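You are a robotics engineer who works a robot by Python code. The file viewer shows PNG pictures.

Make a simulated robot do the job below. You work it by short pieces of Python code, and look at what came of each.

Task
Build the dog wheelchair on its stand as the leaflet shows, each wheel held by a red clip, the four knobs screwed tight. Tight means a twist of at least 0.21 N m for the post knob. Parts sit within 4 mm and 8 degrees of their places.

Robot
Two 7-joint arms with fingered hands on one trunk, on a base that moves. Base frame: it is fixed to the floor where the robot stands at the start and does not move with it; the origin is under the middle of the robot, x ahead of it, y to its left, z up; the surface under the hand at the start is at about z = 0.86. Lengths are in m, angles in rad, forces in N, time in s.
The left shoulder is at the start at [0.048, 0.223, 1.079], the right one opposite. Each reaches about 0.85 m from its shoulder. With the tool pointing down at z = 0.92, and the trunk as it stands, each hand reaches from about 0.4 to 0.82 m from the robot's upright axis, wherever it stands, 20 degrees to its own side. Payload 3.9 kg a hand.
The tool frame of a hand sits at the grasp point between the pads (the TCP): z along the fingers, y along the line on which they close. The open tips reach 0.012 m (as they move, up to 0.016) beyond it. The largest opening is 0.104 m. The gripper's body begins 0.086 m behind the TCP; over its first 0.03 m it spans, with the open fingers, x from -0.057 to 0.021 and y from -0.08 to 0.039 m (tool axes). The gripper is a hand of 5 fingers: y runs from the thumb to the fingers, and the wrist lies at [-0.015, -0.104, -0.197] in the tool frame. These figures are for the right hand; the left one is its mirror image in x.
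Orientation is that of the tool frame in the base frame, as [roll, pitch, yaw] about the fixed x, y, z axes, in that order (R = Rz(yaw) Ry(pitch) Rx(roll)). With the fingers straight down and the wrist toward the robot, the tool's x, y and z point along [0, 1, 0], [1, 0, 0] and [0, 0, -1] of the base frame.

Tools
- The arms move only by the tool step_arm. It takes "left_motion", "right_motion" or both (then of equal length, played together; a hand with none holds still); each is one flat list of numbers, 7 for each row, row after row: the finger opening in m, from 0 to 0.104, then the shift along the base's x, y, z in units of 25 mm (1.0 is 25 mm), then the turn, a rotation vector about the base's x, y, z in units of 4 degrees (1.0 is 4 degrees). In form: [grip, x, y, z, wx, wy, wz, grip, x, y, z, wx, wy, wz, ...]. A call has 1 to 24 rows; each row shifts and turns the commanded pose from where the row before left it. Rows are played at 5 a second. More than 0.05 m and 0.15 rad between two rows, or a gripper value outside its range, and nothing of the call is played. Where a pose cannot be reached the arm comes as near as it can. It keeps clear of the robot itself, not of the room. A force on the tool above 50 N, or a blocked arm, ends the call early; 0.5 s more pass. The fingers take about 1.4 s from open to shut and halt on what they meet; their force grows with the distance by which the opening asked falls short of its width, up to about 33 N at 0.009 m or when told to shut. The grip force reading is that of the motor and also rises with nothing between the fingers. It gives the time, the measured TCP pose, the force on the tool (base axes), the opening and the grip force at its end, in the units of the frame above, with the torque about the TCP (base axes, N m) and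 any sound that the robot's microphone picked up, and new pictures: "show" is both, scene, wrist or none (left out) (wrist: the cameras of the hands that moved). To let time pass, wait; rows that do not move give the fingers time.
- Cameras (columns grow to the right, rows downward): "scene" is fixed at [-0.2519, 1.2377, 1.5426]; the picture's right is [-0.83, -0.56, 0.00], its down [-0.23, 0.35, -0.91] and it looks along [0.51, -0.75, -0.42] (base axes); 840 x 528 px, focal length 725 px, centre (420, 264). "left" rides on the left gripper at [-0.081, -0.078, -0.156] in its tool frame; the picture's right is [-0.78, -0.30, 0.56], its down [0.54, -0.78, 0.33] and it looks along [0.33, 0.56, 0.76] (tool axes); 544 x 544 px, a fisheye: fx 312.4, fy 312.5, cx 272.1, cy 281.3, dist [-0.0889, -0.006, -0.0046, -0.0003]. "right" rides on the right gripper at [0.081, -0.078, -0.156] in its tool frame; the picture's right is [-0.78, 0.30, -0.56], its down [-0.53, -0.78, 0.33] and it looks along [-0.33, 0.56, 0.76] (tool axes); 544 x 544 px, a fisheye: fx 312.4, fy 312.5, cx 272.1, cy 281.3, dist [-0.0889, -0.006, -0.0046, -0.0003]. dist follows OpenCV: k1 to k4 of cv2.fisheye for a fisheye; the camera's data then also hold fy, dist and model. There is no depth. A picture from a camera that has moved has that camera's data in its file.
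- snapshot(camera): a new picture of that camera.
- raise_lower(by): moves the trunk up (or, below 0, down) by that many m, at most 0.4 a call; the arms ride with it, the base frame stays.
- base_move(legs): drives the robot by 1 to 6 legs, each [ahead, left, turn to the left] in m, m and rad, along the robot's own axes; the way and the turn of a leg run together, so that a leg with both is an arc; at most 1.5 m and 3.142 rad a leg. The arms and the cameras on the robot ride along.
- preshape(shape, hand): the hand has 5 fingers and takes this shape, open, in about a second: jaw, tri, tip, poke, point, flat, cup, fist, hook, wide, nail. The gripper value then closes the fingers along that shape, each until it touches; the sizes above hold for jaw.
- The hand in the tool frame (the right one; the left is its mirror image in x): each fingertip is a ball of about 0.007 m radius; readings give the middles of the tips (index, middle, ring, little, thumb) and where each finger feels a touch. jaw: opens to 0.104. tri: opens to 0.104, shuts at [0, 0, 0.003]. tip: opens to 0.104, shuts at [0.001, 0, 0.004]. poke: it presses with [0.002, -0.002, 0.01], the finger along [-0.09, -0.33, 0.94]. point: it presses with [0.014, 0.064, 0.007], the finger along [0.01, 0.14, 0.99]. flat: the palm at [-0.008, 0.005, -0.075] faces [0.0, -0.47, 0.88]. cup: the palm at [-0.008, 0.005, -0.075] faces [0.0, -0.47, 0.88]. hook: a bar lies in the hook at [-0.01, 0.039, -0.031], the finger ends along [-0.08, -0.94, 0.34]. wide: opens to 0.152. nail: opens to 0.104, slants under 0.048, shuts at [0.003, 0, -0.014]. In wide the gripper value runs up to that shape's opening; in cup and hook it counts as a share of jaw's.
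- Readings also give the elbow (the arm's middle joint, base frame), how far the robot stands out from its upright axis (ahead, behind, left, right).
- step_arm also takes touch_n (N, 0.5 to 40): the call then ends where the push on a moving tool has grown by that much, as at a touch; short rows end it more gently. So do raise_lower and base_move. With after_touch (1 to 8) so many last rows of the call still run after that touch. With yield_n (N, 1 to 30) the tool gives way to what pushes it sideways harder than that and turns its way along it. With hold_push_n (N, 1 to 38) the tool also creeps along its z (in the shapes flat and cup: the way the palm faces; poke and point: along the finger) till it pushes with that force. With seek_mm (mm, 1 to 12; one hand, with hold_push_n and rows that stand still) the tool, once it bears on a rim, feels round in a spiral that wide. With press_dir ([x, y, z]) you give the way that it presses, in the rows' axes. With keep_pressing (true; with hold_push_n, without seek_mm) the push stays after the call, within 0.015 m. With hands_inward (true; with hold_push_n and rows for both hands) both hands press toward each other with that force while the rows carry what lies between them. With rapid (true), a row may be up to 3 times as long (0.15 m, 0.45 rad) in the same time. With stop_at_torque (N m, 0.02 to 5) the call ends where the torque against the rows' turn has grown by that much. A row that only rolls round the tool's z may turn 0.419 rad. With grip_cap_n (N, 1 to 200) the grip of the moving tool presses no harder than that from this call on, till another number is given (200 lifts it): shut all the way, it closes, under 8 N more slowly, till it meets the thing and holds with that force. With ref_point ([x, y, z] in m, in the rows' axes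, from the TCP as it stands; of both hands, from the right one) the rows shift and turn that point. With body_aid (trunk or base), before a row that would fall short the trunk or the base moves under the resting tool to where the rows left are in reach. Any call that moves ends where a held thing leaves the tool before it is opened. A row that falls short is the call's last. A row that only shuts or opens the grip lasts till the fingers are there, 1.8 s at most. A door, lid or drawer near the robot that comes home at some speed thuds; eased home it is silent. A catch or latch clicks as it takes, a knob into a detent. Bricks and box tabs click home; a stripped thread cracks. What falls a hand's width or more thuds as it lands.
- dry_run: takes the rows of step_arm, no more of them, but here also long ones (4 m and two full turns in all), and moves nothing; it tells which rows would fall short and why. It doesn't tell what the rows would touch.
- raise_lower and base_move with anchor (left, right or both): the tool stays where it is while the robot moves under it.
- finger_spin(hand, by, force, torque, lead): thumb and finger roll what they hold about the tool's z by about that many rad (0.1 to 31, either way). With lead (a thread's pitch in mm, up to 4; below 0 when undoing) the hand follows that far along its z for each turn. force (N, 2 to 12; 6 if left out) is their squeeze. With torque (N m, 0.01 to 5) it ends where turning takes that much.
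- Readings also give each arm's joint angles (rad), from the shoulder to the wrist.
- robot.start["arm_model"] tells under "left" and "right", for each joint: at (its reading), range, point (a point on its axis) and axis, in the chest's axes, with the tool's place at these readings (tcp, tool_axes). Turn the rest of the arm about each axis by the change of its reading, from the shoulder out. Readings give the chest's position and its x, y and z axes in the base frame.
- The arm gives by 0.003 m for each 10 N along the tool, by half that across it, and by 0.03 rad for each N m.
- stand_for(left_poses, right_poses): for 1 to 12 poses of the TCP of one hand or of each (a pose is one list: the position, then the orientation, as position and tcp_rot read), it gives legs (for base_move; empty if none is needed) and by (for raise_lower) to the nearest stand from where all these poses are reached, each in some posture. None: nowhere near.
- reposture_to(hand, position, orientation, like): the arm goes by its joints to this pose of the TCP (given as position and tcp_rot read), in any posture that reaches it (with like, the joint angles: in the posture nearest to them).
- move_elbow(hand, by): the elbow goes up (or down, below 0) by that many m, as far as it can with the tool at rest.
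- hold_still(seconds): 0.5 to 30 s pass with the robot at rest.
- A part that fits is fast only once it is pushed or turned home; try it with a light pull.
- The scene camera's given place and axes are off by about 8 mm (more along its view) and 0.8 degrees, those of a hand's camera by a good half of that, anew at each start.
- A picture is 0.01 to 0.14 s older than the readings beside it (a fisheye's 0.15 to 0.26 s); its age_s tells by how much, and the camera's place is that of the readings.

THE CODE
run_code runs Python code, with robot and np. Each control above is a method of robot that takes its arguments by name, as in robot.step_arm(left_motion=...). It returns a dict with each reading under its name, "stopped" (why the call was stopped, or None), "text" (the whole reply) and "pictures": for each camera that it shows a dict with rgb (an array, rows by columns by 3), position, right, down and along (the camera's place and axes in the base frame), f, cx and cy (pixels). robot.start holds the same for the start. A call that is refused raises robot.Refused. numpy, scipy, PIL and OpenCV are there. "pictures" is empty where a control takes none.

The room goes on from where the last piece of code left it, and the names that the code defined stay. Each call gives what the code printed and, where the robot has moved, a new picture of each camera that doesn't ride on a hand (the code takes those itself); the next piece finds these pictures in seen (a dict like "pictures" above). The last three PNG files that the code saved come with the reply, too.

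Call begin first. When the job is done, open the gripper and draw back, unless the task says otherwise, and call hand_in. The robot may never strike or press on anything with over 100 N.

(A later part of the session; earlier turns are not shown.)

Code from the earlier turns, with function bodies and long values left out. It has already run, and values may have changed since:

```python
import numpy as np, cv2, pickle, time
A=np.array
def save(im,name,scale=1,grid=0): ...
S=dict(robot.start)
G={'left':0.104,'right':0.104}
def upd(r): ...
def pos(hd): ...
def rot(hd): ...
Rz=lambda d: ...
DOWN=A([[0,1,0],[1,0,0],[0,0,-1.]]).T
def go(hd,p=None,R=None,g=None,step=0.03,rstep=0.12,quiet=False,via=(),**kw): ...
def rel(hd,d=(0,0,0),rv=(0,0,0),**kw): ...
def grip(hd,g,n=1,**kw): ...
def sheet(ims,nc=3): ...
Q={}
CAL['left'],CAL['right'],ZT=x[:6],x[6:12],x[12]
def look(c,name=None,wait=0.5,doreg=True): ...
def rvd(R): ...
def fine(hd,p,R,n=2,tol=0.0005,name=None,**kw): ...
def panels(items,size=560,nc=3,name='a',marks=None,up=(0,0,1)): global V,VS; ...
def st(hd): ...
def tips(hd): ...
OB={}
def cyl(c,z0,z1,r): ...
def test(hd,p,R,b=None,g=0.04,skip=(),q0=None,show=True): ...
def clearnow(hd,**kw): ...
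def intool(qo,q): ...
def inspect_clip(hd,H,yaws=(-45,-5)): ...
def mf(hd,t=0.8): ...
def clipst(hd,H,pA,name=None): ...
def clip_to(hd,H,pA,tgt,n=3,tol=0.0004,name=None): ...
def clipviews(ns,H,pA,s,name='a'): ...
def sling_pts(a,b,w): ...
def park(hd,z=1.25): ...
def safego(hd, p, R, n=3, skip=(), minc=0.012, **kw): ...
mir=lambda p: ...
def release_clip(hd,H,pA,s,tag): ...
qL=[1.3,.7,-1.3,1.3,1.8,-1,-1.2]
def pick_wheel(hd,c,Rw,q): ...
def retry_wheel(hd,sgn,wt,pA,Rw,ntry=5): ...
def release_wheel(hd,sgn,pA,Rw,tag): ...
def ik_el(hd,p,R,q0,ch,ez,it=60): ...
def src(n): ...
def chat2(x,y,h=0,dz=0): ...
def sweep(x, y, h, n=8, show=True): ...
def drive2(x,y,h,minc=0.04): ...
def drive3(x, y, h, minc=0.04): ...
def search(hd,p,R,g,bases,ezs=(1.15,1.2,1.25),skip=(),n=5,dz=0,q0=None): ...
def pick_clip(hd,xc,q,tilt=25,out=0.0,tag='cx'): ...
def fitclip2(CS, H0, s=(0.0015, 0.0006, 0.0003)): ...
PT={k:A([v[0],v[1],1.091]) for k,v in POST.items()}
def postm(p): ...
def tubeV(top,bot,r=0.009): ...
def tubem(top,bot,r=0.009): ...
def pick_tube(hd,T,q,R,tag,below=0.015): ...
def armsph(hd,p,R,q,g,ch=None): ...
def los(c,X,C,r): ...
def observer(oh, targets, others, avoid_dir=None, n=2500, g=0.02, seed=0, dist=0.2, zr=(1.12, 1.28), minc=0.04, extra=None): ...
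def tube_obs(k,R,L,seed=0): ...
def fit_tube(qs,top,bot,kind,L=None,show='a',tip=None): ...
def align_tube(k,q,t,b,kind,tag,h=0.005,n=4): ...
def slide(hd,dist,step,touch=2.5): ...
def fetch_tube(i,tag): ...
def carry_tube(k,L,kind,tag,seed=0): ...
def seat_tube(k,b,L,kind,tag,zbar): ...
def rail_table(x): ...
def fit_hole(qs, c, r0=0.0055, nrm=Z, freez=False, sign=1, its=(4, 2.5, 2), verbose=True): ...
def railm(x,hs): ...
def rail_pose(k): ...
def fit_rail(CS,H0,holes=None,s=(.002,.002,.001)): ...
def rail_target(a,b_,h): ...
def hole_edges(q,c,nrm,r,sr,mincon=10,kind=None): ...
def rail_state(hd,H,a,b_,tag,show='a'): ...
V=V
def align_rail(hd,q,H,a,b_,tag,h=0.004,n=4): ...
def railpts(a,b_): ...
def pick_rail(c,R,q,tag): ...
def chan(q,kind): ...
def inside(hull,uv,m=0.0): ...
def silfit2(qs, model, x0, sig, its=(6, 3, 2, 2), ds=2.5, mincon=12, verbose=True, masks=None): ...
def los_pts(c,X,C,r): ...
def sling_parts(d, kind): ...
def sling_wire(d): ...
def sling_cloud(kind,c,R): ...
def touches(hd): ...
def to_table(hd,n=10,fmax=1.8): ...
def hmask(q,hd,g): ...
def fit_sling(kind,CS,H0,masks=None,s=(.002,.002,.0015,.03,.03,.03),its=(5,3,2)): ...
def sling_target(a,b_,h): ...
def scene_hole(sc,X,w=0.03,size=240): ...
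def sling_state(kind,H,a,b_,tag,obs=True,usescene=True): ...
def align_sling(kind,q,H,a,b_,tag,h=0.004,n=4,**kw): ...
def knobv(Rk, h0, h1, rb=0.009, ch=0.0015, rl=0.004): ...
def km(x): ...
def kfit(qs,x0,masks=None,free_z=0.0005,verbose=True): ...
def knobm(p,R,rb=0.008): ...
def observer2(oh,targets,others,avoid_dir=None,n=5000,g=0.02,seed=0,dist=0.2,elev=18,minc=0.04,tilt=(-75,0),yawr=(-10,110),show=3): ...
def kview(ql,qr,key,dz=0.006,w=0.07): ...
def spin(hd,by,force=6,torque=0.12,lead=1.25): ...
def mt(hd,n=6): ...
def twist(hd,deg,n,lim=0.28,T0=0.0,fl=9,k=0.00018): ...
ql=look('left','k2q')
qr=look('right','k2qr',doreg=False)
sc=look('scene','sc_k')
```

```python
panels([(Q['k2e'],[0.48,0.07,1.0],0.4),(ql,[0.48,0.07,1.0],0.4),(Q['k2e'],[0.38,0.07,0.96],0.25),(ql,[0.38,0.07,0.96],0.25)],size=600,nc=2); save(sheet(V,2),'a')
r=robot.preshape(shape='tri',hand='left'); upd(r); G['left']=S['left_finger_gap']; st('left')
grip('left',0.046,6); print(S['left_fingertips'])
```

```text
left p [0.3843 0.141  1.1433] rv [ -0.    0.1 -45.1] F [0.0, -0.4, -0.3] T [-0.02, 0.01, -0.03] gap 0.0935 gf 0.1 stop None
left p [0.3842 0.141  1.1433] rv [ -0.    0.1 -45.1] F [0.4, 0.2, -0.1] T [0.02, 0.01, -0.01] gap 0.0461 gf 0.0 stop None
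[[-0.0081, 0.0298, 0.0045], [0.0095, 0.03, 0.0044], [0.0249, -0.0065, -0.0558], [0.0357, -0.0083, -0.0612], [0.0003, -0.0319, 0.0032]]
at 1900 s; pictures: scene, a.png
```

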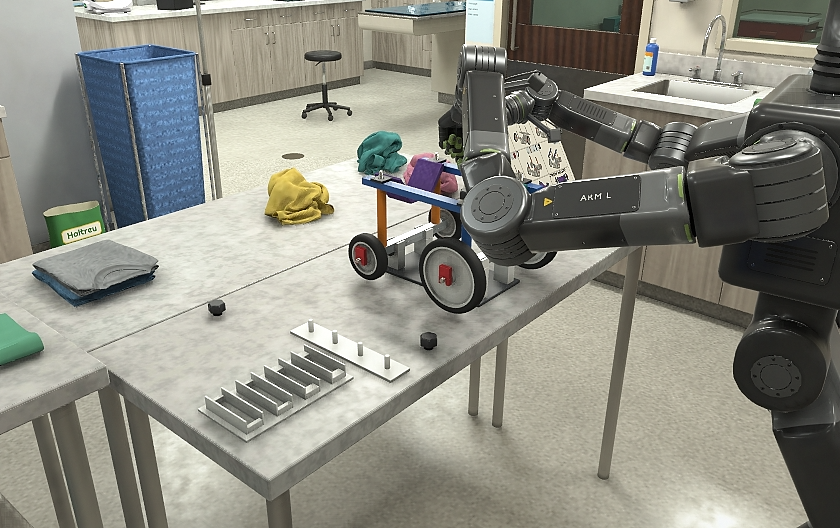

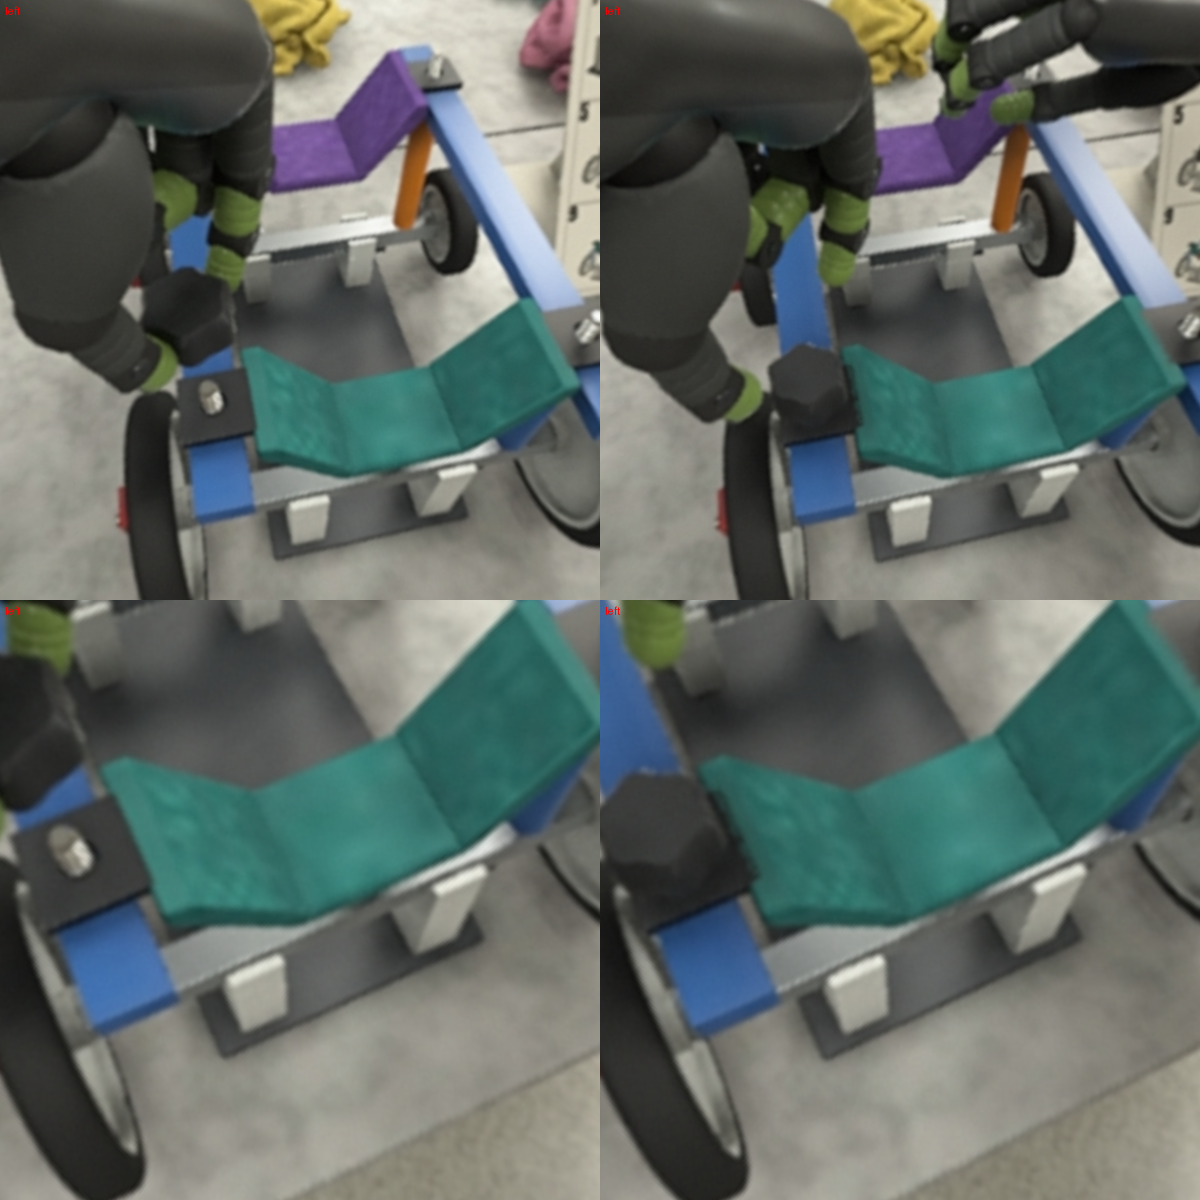

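```python
pt=PT['nl']+[0.0005,0.0,0.0075]; Rt=Rz(-12)@DOWN
go('left',pt+[0,0,0.03],Rt,step=0.01,quiet=True)
r=go('left',pt,Rt,step=0.005,touch_n=3); assert not r['stopped']
ql=fine('left',pt,Rt,n=2,name='k2r')
grip('left',0.0,12,grip_cap_n=20); print(S['left_fingertips']); tips('left')
T,F,sd=mt('left',4); print('T',T.round(3),'F',F.round(2))
ql=look('left','k2s'); qr=look('right','k2sr',doreg=False); kview(ql,qr,'nl')
```

```text
left p [0.3854 0.1412 1.0996] rv [ -0.2   0.1 -11.7] F [0.2, -0.3, -0.3] T [0.01, -0.02, -0.01] gap 0.0461 gf 0.0 stop None
  reg 32 [ 0.3  0.   0.4  0.6 -0.8 -1.2] res 0.16
  err mm [-0.7 -0.8  1. ] deg [ 0.09 -0.07 -0.36]
  reg 32 [-0.6 -0.   0.5 -0.3 -0.3 -0.4] res 0.11
  err mm [-0.6  0.1 -0.4] deg [-0.   -0.15  0.14]
  reg 29 [-0.3 -0.5  0.7 -1.  -0.9 -0.3] res 0.12
  err mm [ 0.6 -0.5 -0.2] deg [-0.01 -0.16  0.17]
left p [0.3852 0.1415 1.0994] rv [  0.1   0.2 -12.3] F [-2.0, 1.2, 0.0] T [-0.01, 0.03, -0.09] gap 0.0239 gf 20.2 stop None
[[-0.0089, 0.0199, 0.0037], [0.0091, 0.0192, 0.0022], [0.0254, -0.0043, -0.0668], [0.0367, -0.0048, -0.071], [0.0004, -0.0187, 0.0034]]
   tips [[-0.0089, 0.0199, 0.0037], [0.0091, 0.0192, 0.0022], [0.0004, -0.0187, 0.0034]] touch [[-0.0065, 0.0154, 0.0027], [0.0063, 0.0148, 0.0036], [0.0001, -0.0143, 0.0035]]
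T [ 0.002  0.022 -0.075] F [-2.13  0.88  0.04]
  reg 31 [ 0.5 -0.2  0.1 -0.8 -0.5  0.2] res 0.10
at 1912 s; pictures: scene, a.png
```

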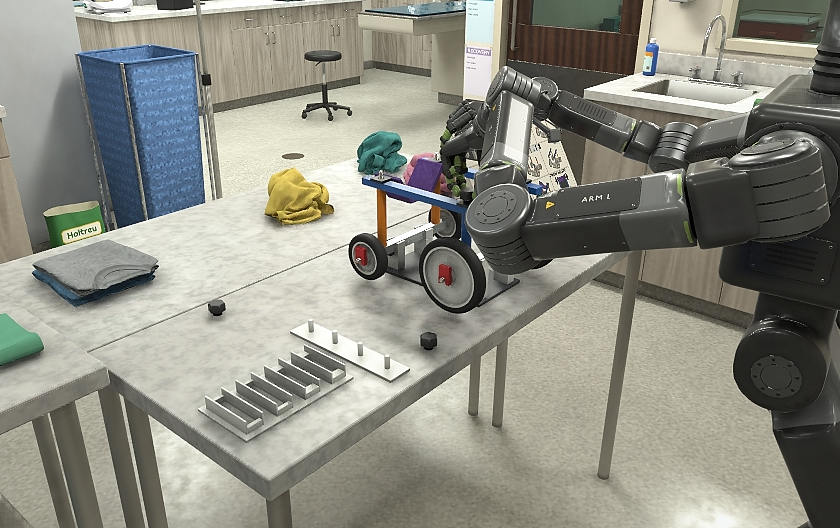

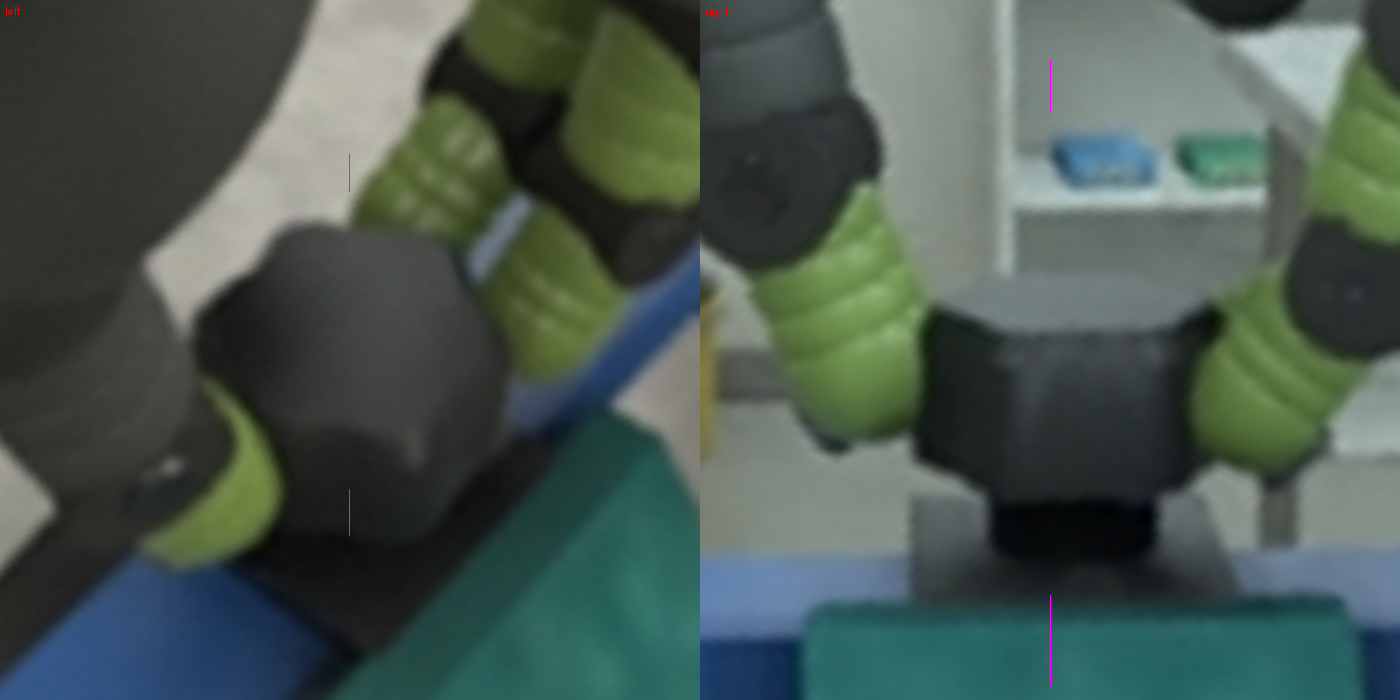

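```python
def twist(hd,deg,n,lim=0.28,T0=0.0,fl=6,k=0.00012):
    T,F,sd=mt(hd,1); g0=S[hd+'_finger_gap']
    for i in range(n):
        d=np.clip(F*k,-0.0005,0.0005)
        r=rel(hd,d,[0,0,-deg],quiet=True)
        T,F,sd=mt(hd,3); yw=rvd(rot(hd)@DOWN.T)[2]; ft=A(S[hd+'_fingertips'])
        print('yaw %.1f Tz %.3f'%(yw,T[2]-T0),'F',F.round(1),'gap',S[hd+'_finger_gap'],'gf',S[hd+'_grasp_force'],'tips x',(ft[[0,1,4],0]*1000).round(1),r['stopped'] or '', r.get('sound',''))
        if T[2]-T0>=lim or np.abs(F).max()>fl or r['stopped'] or S[hd+'_finger_gap']<g0-0.004: break
twist('left',3,10,lim=0.27)
ql=look('left','k2t'); qr=look('right','k2tr',doreg=False); kview(ql,qr,'nl'); tips('left')
```

```text
yaw -14.9 Tz -0.007 F [-0.7  2.3 -0. ] gap 0.0239 gf 20.0 tips x [-8.9  9.1 -1.1]  
yaw -17.9 Tz 0.000 F [-0.7  0.   0.1] gap 0.0236 gf 20.1 tips x [-8.4  9.1 -1.8]  
yaw -20.9 Tz 0.167 F [1.1 0.2 0.1] gap 0.0226 gf 20.2 tips x [-9.4  7.9 -0.6]  
yaw -23.9 Tz 0.187 F [ 1.2  0.9 -0.7] gap 0.0216 gf 19.7 tips x [-9.4  7.9  0. ]  
yaw -26.8 Tz 0.143 F [ 0.4  1.5 -0.8] gap 0.0223 gf 20.1 tips x [-9.4  7.9  0. ]  
yaw -29.6 Tz 0.203 F [ 1.2  0.7 -0.5] gap 0.0223 gf 19.9 tips x [-9.4  7.9  0. ]  
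yaw -32.8 Tz 0.197 F [ 1.5  0.3 -0.1] gap 0.0223 gf 20.4 tips x [-9.4  7.9  0. ]  
yaw -35.7 Tz 0.187 F [-0.6  0.7 -0. ] gap 0.0226 gf 20.1 tips x [-8.1  8.8 -1.2]  
yaw -38.7 Tz 0.220 F [ 1.4 -0.2  0.5] gap 0.0226 gf 20.2 tips x [-9.8  8.8  1.3]  
yaw -41.8 Tz 0.160 F [1.2 0.5 0.5] gap 0.0235 gf 19.9 tips x [-9.1  8.3  1.3]  
  reg 38 [-0.6 -0.5  0.1  0.8  0.3 -0. ] res 0.12
   tips [[-0.0091, 0.0187, 0.0028], [0.0083, 0.0184, 0.0025], [0.0013, -0.0183, 0.0023]] touch [[-0.0073, 0.0156, 0.0019], [0.0071, 0.0152, 0.0034], [0.0006, -0.0144, 0.0036]]
at 1935 s; pictures: scene, a.png
```

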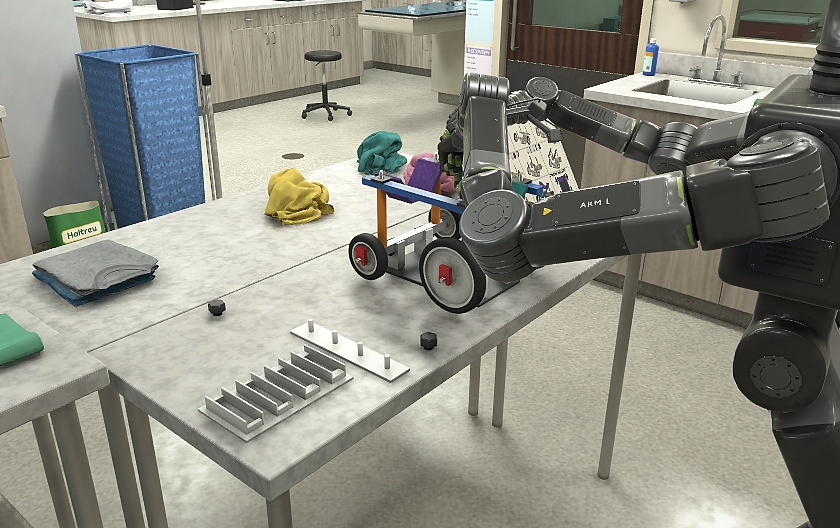

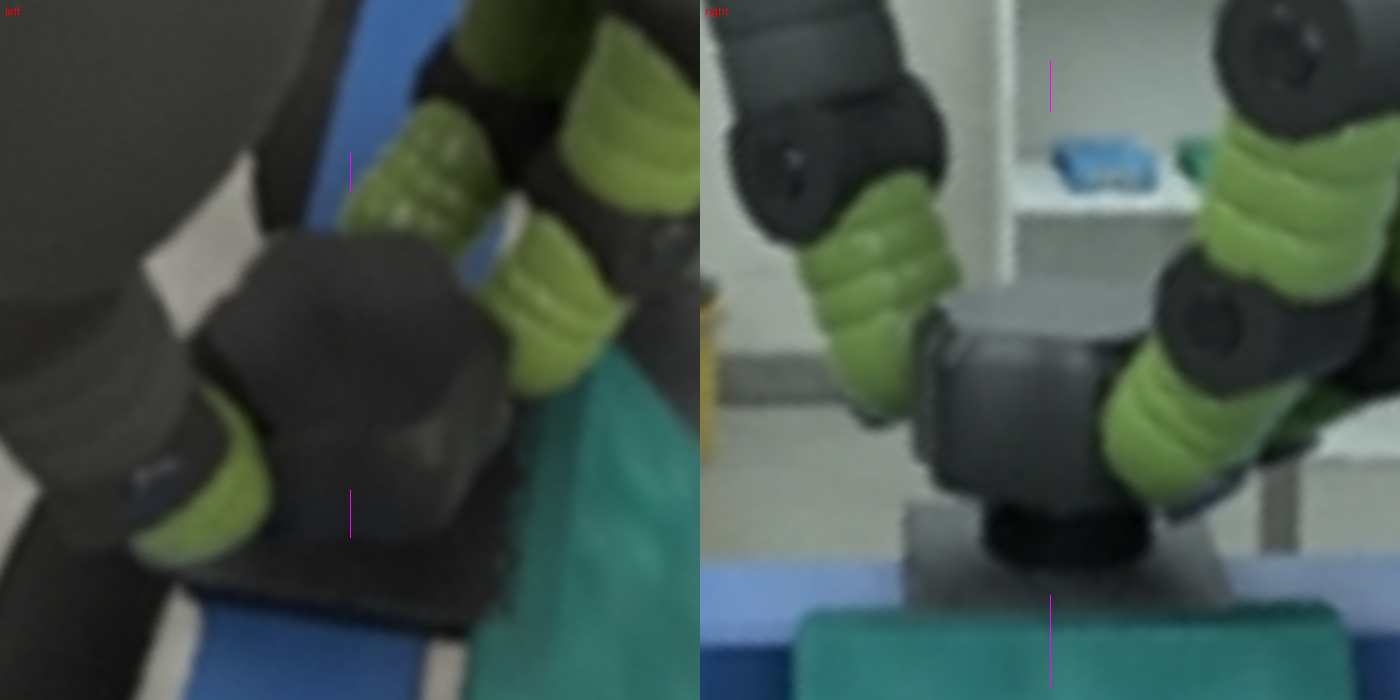

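```python
twist('left',3,11,lim=0.285)
ql=look('left','k2u'); qr=look('right','k2ur',doreg=False); kview(ql,qr,'nl'); tips('left')
```

```text
yaw -45.0 Tz 0.160 F [1.1 1.3 0.4] gap 0.023 gf 20.6 tips x [-7.7  8.3 -1.4]  
yaw -47.5 Tz 0.230 F [2.7 0.4 0. ] gap 0.0231 gf 19.6 tips x [-8.3  8.  -0.7]  
yaw -50.5 Tz 0.193 F [ 2.2 -0.2  0. ] gap 0.0234 gf 20.7 tips x [-8.3  8.7  0.9]  
yaw -53.4 Tz 0.250 F [2.  0.  0.8] gap 0.0237 gf 20.4 tips x [-8.3  8.5  0.6]  
yaw -56.6 Tz 0.267 F [1.4 1.2 0.7] gap 0.0237 gf 20.0 tips x [-8.3  9.3  0.6]  
yaw -59.6 Tz 0.237 F [ 1.6 -0.3  0.1] gap 0.0237 gf 20.0 tips x [-8.3  9.8  0.6]  
yaw -62.7 Tz 0.263 F [-1.4  0.  -0.1] gap 0.0234 gf 20.3 tips x [-7.6  8.9  0. ]  
yaw -65.5 Tz 0.287 F [ 0.5 -0.9 -0.6] gap 0.0234 gf 19.9 tips x [-8.1  8.9 -0.4]  
  reg 126 [-0.9  0.1  0.7  0.5 -0.1 -0.3] res 0.16
   tips [[-0.0081, 0.0209, 0.0031], [0.0089, 0.0181, 0.0036], [-0.0004, -0.0188, 0.0034]] touch [[-0.007, 0.0155, 0.0028], [0.0065, 0.0151, 0.0058], [0.0008, -0.0145, 0.0027]]
at 1954 s; pictures: scene, a.png
```

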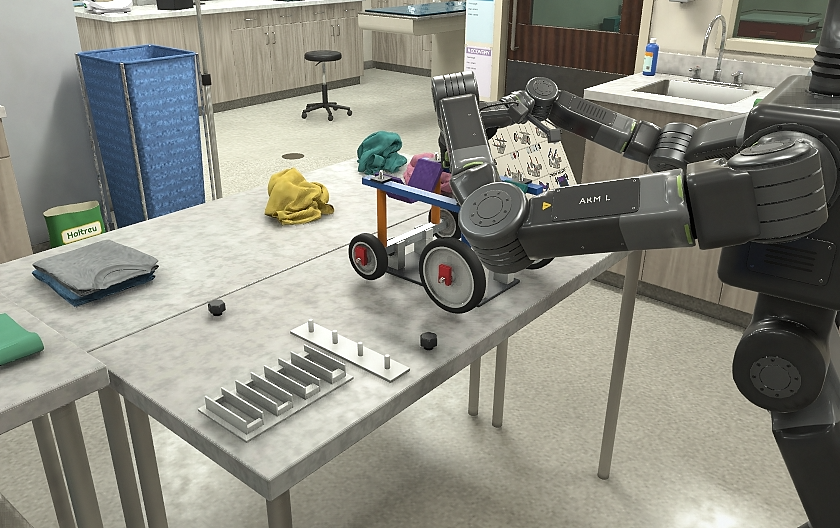

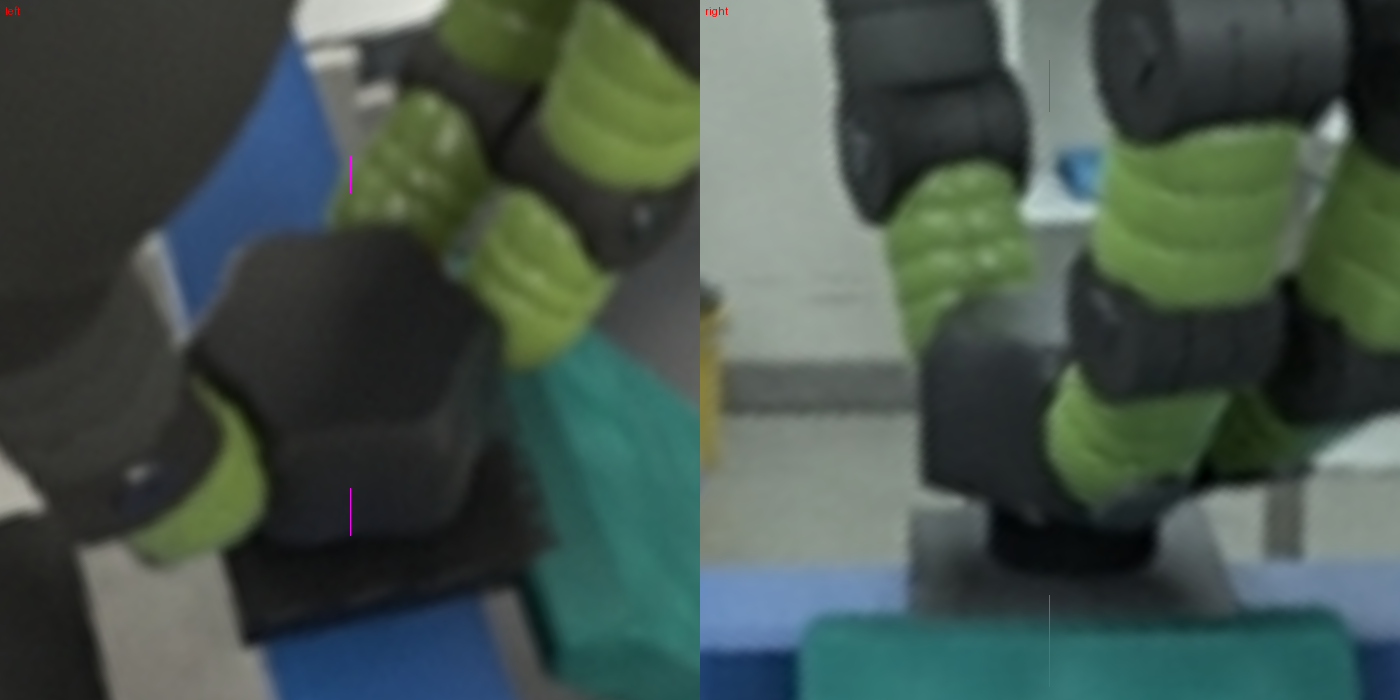

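```python
twist('left',3,1,lim=0.3)
T,F,sd=mt('left',8); print('held torque',T.round(3),sd,F.round(1))
r=rel('left',[0,0,0],[0,0,3],quiet=True)
grip('left',0.048,8)
T0,F,sd=mt('left',6); print('free torque',T0.round(3),F.round(1))
r=rel('left',[0,0,0.04],step=0.008,touch_n=4)
ql=look('left','k2v'); qr=look('right','k2vr',doreg=False); kview(ql,qr,'nl')
```

```text
yaw -68.6 Tz 0.300 F [ 0.6 -0.9 -2.3] gap 0.0234 gf 19.5 tips x [-8.4  9.3  0.6]  
held torque [ 0.004 -0.019  0.267] 0.02165063509461096 [ 0.6 -0.8 -2.1]
left p [0.3856 0.1423 1.1014] rv [ -0.2  -0.1 -66.1] F [-0.7, -0.3, -0.5] T [0.01, 0.0, -0.02] gap 0.0478 gf 0.1 stop None
free torque [-0.008  0.003  0.002] [-0.  0.  0.]
left p [0.3858 0.1439 1.1416] rv [ -0.2  -0.1 -66.1] F [-0.2, 0.2, 0.2] T [-0.03, -0.01, -0.01] gap 0.0478 gf 0.1 stop None
  reg 145 [ 1.1 -0.1 -0.1 -0.1  0.5  0.9] res 0.16
at 1971 s; pictures: scene, a.png
```

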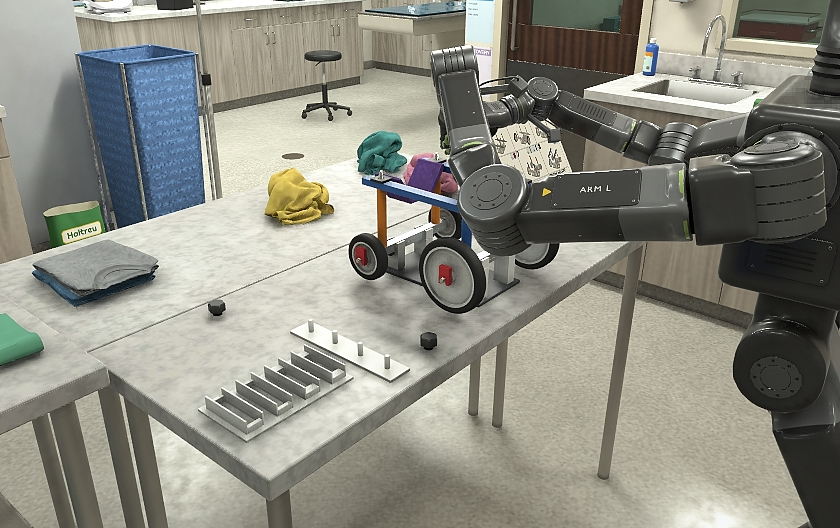

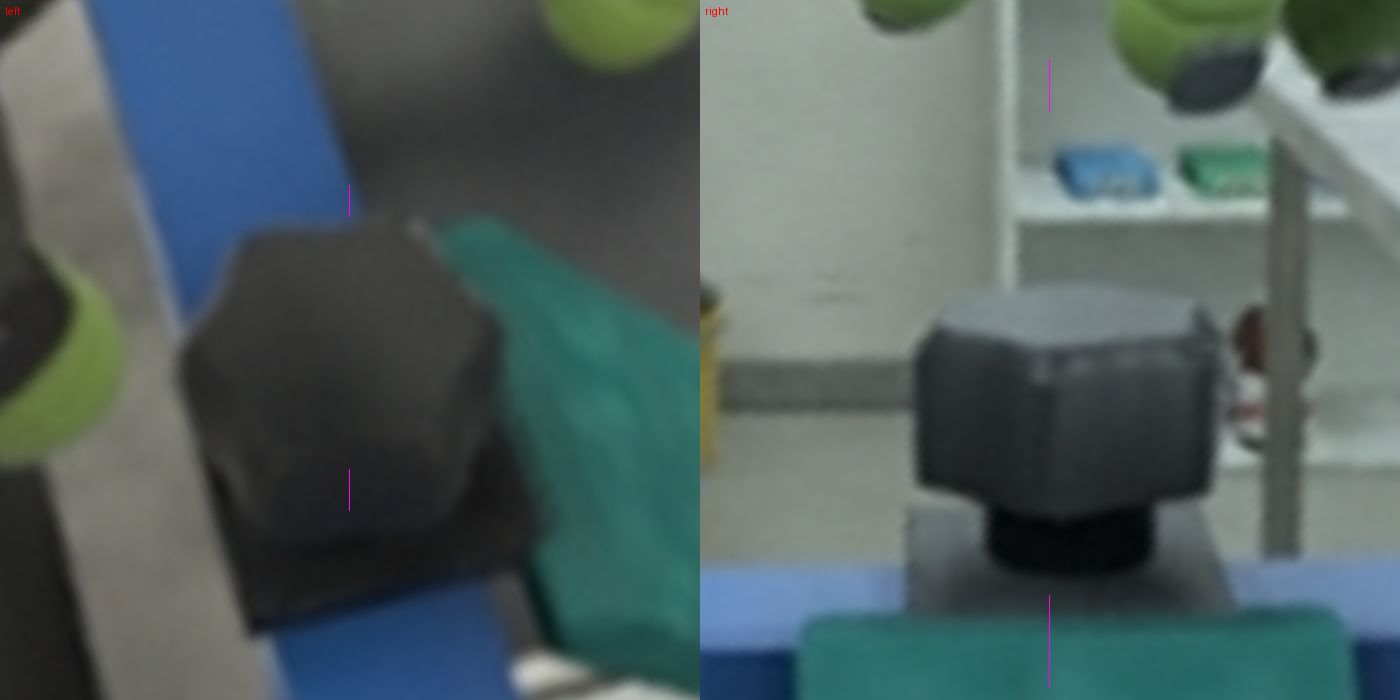

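```python
def addknob(key):
    OB['K'+key]=cyl(PT[key],1.078,1.104,0.016)
addknob('nl')
safego('right',pos('right')+[-0.03,-0.08,0.12],rot('right'),n=2)
park('right')
safego('left',[0.37,0.25,1.18],Rz(-40)@DOWN,n=2)
r=robot.preshape(shape='tip',hand='left'); upd(r); G['left']=S['left_finger_gap']; grip('left',0.042,6)
p1=A([0.358,0.312,ZT+0.0225])
for yw in(-60,-45,-30,-15,0):
    e,m,c=test('left',p1,Rz(yw)@DOWN,None,0.042,skip=('knob1',),show=False); print(yw,round(e,4),round(m,2),c[:4])
```

```text
right p [ 0.4702 -0.0629  1.2519] rv [ -1.5 -50.2  74. ] F [0.2, 0.5, 0.1] T [-0.01, -0.01, 0.02] gap 0.0208 gf 0.1 stop None
   elbow [0.1008, -0.2728, 1.1934] [ 1.2   0.7  -0.57  1.2   1.93 -1.14 -1.33] [(0.162, 'railR', 'finger'), (0.174, 'postnr', 'finger'), (0.178, 'teal', 'finger'), (0.18, 'purple', 'finger')]
right parked [ 0.2638 -0.1265  1.25  ] elbow [-0.0359, -0.3832, 1.2581] None
left p [0.3686 0.2489 1.1813] rv [ -0.2   0.1 -39.6] F [0.3, 0.6, -0.1] T [0.0, 0.0, 0.04] gap 0.0478 gf 0.1 stop None
   elbow [0.1357, 0.5194, 1.2085] [ 1.31  0.5  -0.82  1.62  1.17 -1.55  0.21] [(0.095, 'Knl', 'finger'), (0.112, 'postnl', 'finger'), (0.114, 'teal', 'finger'), (0.121, 'railL', 'finger')]
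left p [0.3685 0.2484 1.1812] rv [  0.    0.  -39.7] F [0.3, -0.3, 0.2] T [0.0, -0.02, 0.02] gap 0.0423 gf 0.1 stop None
-60 0.0 0.99 [(0.009, 'table', 'finger'), (0.052, 'cn', 'finger'), (0.055, 'axles', 'finger'), (0.067, 'wnl', 'finger')]
-45 0.0 1.01 [(0.009, 'table', 'finger'), (0.056, 'cn', 'finger'), (0.057, 'axles', 'finger'), (0.073, 'wnl', 'finger')]
-30 0.0 0.92 [(0.009, 'table', 'finger'), (0.062, 'axles', 'finger'), (0.063, 'cn', 'finger'), (0.081, 'wnl', 'finger')]
-15 0.0 0.86 [(0.009, 'table', 'finger'), (0.069, 'axles', 'finger'), (0.071, 'cn', 'finger'), (0.083, 'wnl', 'cam')]
0 0.0 0.81 [(0.009, 'table', 'finger'), (0.059, 'wnl', 'cam'), (0.07, 'railL', 'cam'), (0.077, 'axles', 'finger')]
at 1981 s; pictures: scene
```

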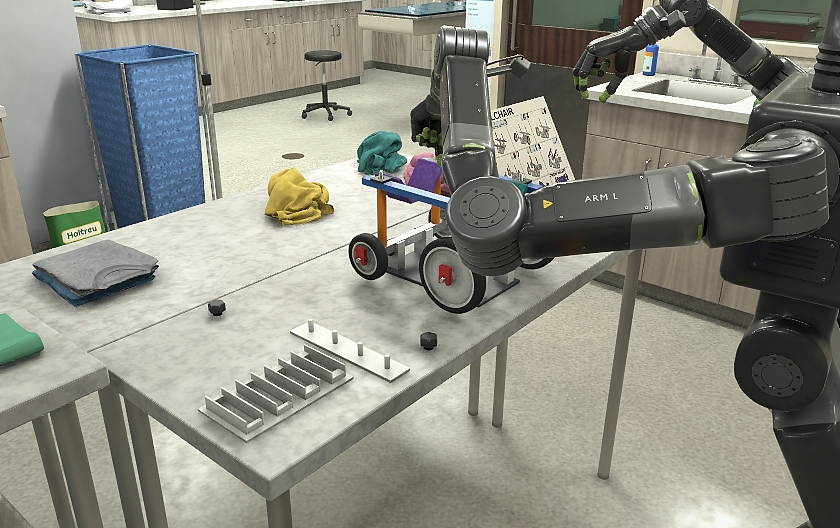

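```python
Rk=Rz(-45)@DOWN
safego('left',[0.358,0.312,1.15],Rk,n=1)
safego('left',p1+[0,0,0.05],Rk,n=2,skip=('knob1',))
q=look('left','k1a')
def kfit0(qs,xy):
    res=[]
    for ph in(0,20,40):
        x=kfit(qs,[xy[0],xy[1],ph],free_z=0.0001,verbose=False); res.append(x); 
    print(np.round(res,4)); return np.median(res,0),res
xm,res=kfit0([q],[0.358,0.312])
panels([(q,[0.358,0.312,0.872],0.06),(q,[0.358,0.312,0.9],0.25)],size=600,nc=2,marks=knobm([res[0][0],res[0][1],ZT],Rz(res[0][2]))); save(sheet(V,2),'a')
```

```text
left p [0.3609 0.3122 1.1502] rv [  0.    0.1 -45.3] F [0.0, 1.0, -0.1] T [0.03, 0.0, 0.01] gap 0.0425 gf 0.1 stop None
   elbow [0.1005, 0.5642, 1.1891] [ 1.2   0.66 -0.75  1.66  1.28 -1.51 -0.01] [(0.133, 'Knl', 'finger'), (0.142, 'teal', 'finger'), (0.147, 'railL', 'finger'), (0.148, 'postnl', 'finger')]
left p [0.3559 0.3163 0.9306] rv [ -0.1  -0.2 -44.8] F [0.5, -0.7, 0.0] T [0.0, -0.01, 0.01] gap 0.0425 gf 0.0 stop None
   elbow [0.0458, 0.5714, 1.097] [ 0.8   0.69 -0.86  1.61  1.09 -1.07 -0.14] [(0.055, 'cn', 'finger'), (0.058, 'axles', 'finger'), (0.059, 'table', 'finger'), (0.073, 'wnl', 'finger')]
  reg 27 [-0.1 -0.1  1.2 -1.2  0.2 -0. ] res 0.10
[[ 0.3555  0.3112  6.7226 -0.    ]
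 [ 0.3554  0.3113  7.8188 -0.0001]
 [ 0.3549  0.3112 66.6776 -0.    ]]
at 1986 s; pictures: scene, a.png
```

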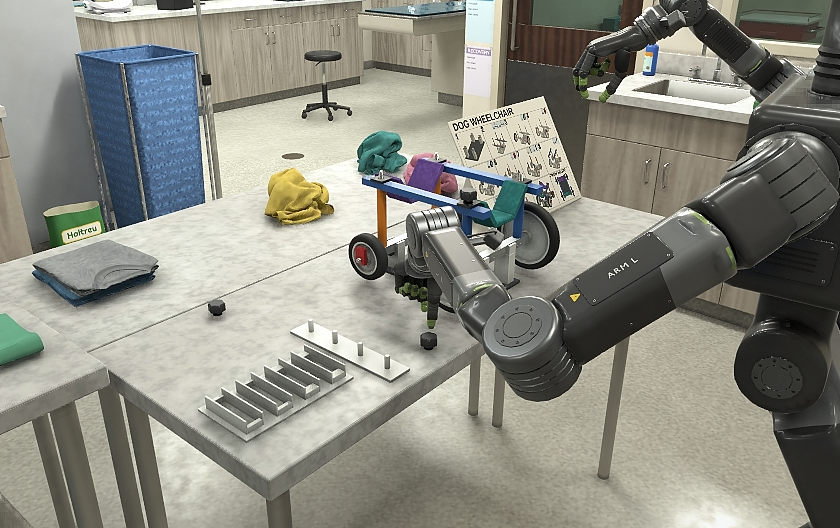

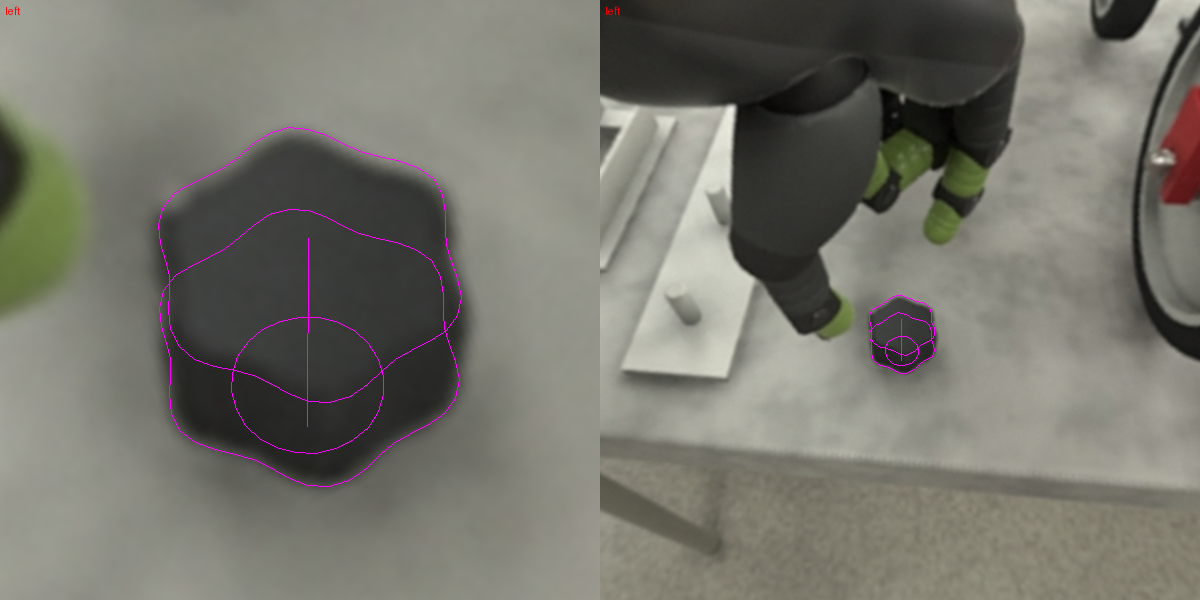

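```python
def pickknob(hd,xy,ph,yaw,nm):
    R=Rz(yaw)@DOWN; p=A([xy[0],xy[1],ZT+0.0225])
    go(hd,p+[0,0,0.035],R,step=0.01,quiet=True)
    r=go(hd,p,R,step=0.006,touch_n=4); assert not r['stopped']
    for i in range(3):
        q=look(hd,nm,doreg=False); x=kfit([q],[xy[0],xy[1],ph],free_z=0.0001)
        d=A([x[0],x[1],ZT+0.0225])-q['TP']; print('  knob-TCP mm',(d*1000).round(1),'tool',(q['TR'].T@d*1000).round(1))
        if np.abs(d).max()<0.0007 or i==2: break
        rel(hd,np.clip(d,-0.003,0.003),quiet=True,touch_n=4)
    panels([(q,[x[0],x[1],0.872],0.08)],size=600,nc=1,marks=knobm([x[0],x[1],ZT],Rz(x[2]))); v0=V[0]
    return v0
v0=pickknob('left',[0.3553,0.3112],7,-23,'k1b')
save(sheet([v0],1),'a')
```

```text
left p [0.3549 0.3112 0.8806] rv [ -0.   -0.  -23.2] F [-0.2, -0.3, -0.2] T [-0.03, -0.02, -0.03] gap 0.0425 gf 0.0 stop None
fit [0.3553, 0.3107, 4.8351, 0.0] n [66] med 0.22
  knob-TCP mm [-0.1  0.   0.3] tool [-0.  -0.1 -0.3]
at 1990 s; pictures: scene, a.png
```

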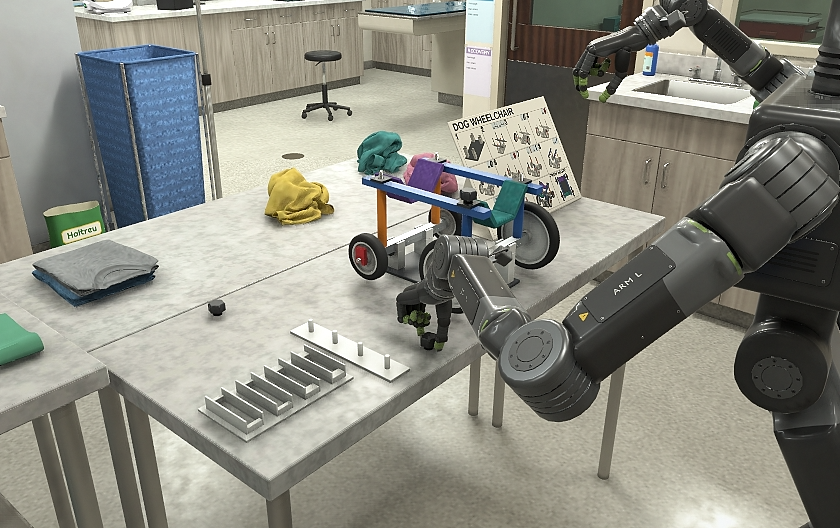

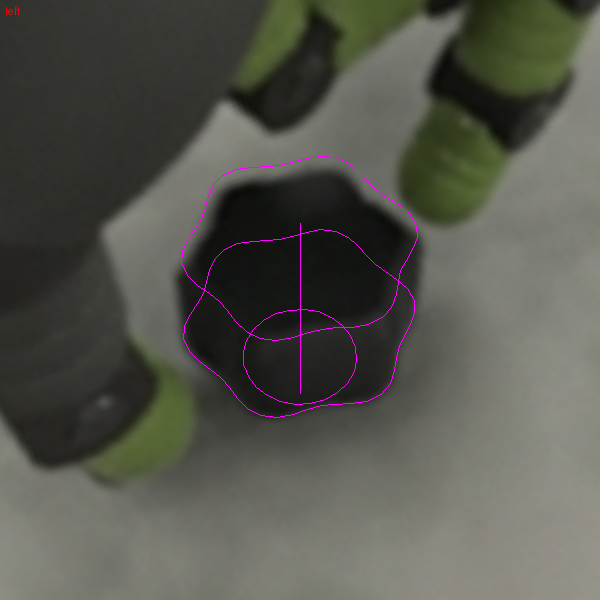

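```python
grip('left',0.0,7,grip_cap_n=9); tips('left')
rel('left',[0,0,0.03],step=0.008)
q=look('left','k1d',doreg=False); tips('left')
panels([(Q['k2d'],Q['k2d']['TP']-[0,0,0.007],0.08),(q,q['TP']-[0,0,0.007],0.08)],size=500,nc=2); save(sheet(V,2),'a')
OB.pop('knob1',None)
for b in[(0.0,-0.02),(0.0,0.05),(0.03,0.0),(-0.03,0.0),(0.03,-0.08)]:
    for key in('fr','fl'):
        o=[]
        for yw in(-70,-45,-10):
            e,m,c=test('left',PT[key]+[0,0,0.0075],Rz(yw)@DOWN,b,0.028,skip=('post'+key,'t'+key),show=False,q0=qL); o.append((yw,round(e,3),round(m,2),[x for x in c if x[2]!='finger'][:1]))
        print(b,key,o)
```

```text
left p [0.355  0.3111 0.8808] rv [ -0.   -0.  -23.2] F [-0.9, 0.5, -0.2] T [-0.03, -0.01, 0.03] gap 0.0311 gf 6.8 stop None
   tips [[0.0003, 0.021, 0.0036], [0.0073, -0.002, -0.059], [0.0007, -0.0214, 0.0023]] touch [[0.0013, 0.0161, 0.0036], [0.0008, -0.0143, 0.0027]]
left p [0.3553 0.3095 0.91  ] rv [ -0.   -0.  -23.2] F [-0.3, -0.1, 0.1] T [-0.01, 0.02, -0.03] gap 0.0311 gf 6.9 stop None
   tips [[0.0003, 0.021, 0.0036], [0.0073, -0.002, -0.059], [0.0007, -0.0214, 0.0023]] touch [[0.0015, 0.0164, 0.0022], [0.0009, -0.0153, 0.0013]]
(0.0, -0.02) fr [(-70, np.float64(0.0), np.float64(0.55), [(0.095, 'Knl', 'upper')]), (-45, np.float64(0.0), np.float64(0.62), [(0.113, 'Knl', 'fore')]), (-10, np.float64(0.0), np.float64(0.56), [(0.117, 'Knl', 'upper')])]
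(0.0, -0.02) fl [(-70, np.float64(0.0), np.float64(0.7), [(0.155, 'Knl', 'fore')]), (-45, np.float64(0.0), np.float64(0.91), [(0.157, 'Knl', 'cam')]), (-10, np.float64(0.0), np.float64(0.82), [(0.148, 'Knl', 'fore')])]
(0.0, 0.05) fr [(-70, np.float64(0.0), np.float64(0.35), [(0.105, 'Knl', 'upper')]), (-45, np.float64(0.0), np.float64(0.42), [(0.118, 'Knl', 'fore')]), (-10, np.float64(0.0), np.float64(0.35), [(0.12, 'Knl', 'upper')])]
(0.0, 0.05) fl [(-70, np.float64(0.0), np.float64(0.75), [(0.162, 'Knl', 'cam')]), (-45, np.float64(0.0), np.float64(0.85), [(0.157, 'Knl', 'cam')]), (-10, np.float64(0.0), np.float64(0.79), [(0.152, 'Knl', 'hand')])]
(0.03, 0.0) fr [(-70, np.float64(0.0), np.float64(0.58), [(0.104, 'Knl', 'upper')]), (-45, np.float64(0.0), np.float64(0.63), [(0.119, 'Knl', 'fore')]), (-10, np.float64(0.0), np.float64(0.55), [(0.124, 'Knl', 'upper')])]
(0.03, 0.0) fl [(-70, np.float64(0.0), np.float64(0.75), [(0.162, 'Knl', 'cam')]), (-45, np.float64(0.0), np.float64(0.92), [(0.157, 'Knl', 'cam')]), (-10, np.float64(0.0), np.float64(0.78), [(0.152, 'Knl', 'hand')])]
(-0.03, 0.0) fr [(-70, np.float64(0.0), np.float64(0.37), [(0.101, 'Knl', 'upper')]), (-45, np.float64(0.0), np.float64(0.49), [(0.114, 'Knl', 'fore')]), (-10, np.float64(0.0), np.float64(0.44), [(0.117, 'Knl', 'upper')])]
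(-0.03, 0.0) fl [(-70, np.float64(0.0), np.float64(0.67), [(0.147, 'Knl', 'fore')]), (-45, np.float64(0.0), np.float64(0.86), [(0.157, 'Knl', 'cam')]), (-10, np.float64(0.0), np.float64(0.84), [(0.146, 'Knl', 'fore')])]
(0.03, -0.08) fr [(-70, np.float64(0.0), np.float64(0.78), [(0.092, 'Knl', 'upper')]), (-45, np.float64(0.0), np.float64(0.84), [(0.113, 'Knl', 'fore')]), (-10, np.float64(0.0), np.float64(0.71), [(0.119, 'Knl', 'upper')])]
(0.03, -0.08) fl [(-70, np.float64(0.0), np.float64(0.68), [(0.151, 'Knl', 'fore')]), (-45, np.float64(0.0), np.float64(0.9), [(0.157, 'Knl', 'cam')]), (-10, np.float64(0.0), np.float64(0.83), [(0.145, 'Knl', 'fore')])]
at 1994 s; pictures: scene, a.png
```

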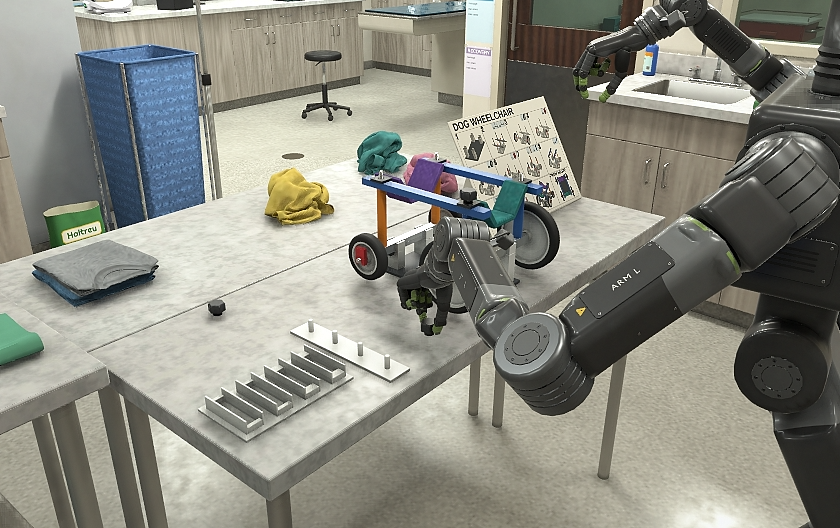

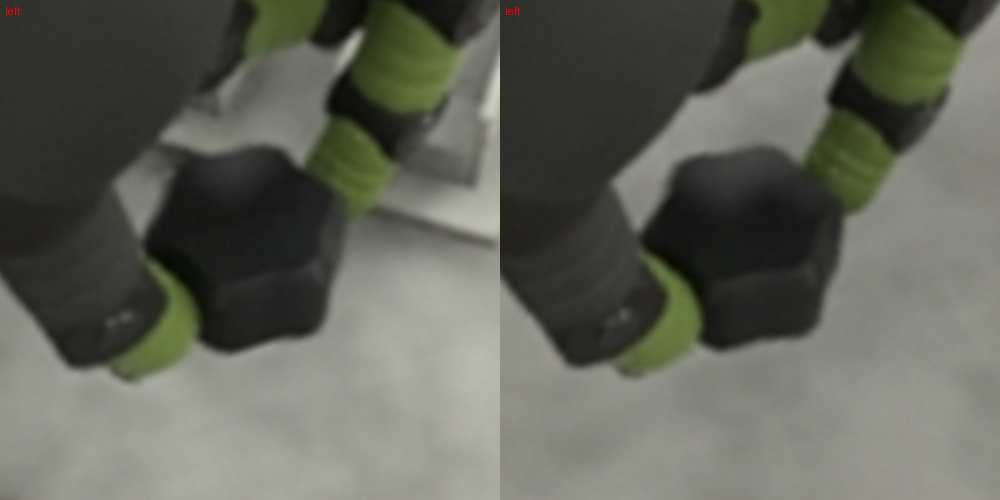

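```python
safego('left',[0.33,0.33,1.20],Rz(-30)@DOWN,n=3)
drive2(0.02,-0.05,0)
st('left'); st('right'); clearnow('left') if 'clearnow' in globals() else None
```

```text
left p [0.3326 0.3283 1.1964] rv [  0.    0.1 -29.6] F [1.0, 0.0, 0.0] T [0.0, 0.02, 0.0] gap 0.0305 gf 8.0 stop None
   elbow [0.0993, 0.5703, 1.1983] [ 1.23  0.68 -0.66  1.82  1.18 -1.69  0.33] [(0.189, 'Knl', 'finger'), (0.2, 'teal', 'finger'), (0.201, 'railL', 'finger'), (0.206, 'postnl', 'finger')]
{'left': ((0.103, 'Knl', 'finger'), [-0.06, 0.04, 0.0]), 'right': ((0.187, 'postnr', 'finger'), [-0.16, 0.15, 0.52])}
base [0.0238, -0.0642, 0.014] None
left p [0.5163 0.122  1.1957] rv [ -0.    0.3 -29.4] F [0.0, -0.5, 0.4] T [0.01, 0.01, 0.01] gap 0.0305 gf 7.6 stop None
right p [ 0.4509 -0.3329  1.2496] rv [  2.8 -11.8  25.1] F [0.1, 0.5, 1.0] T [0.03, 0.03, 0.0] gap 0.0208 gf 0.1 stop None
   clear [(0.108, 'purple', 'finger'), (0.11, 'postfl', 'finger'), (0.11, 'railL', 'finger'), (0.124, 'Knl', 'finger')]
at 2001 s; pictures: scene
```

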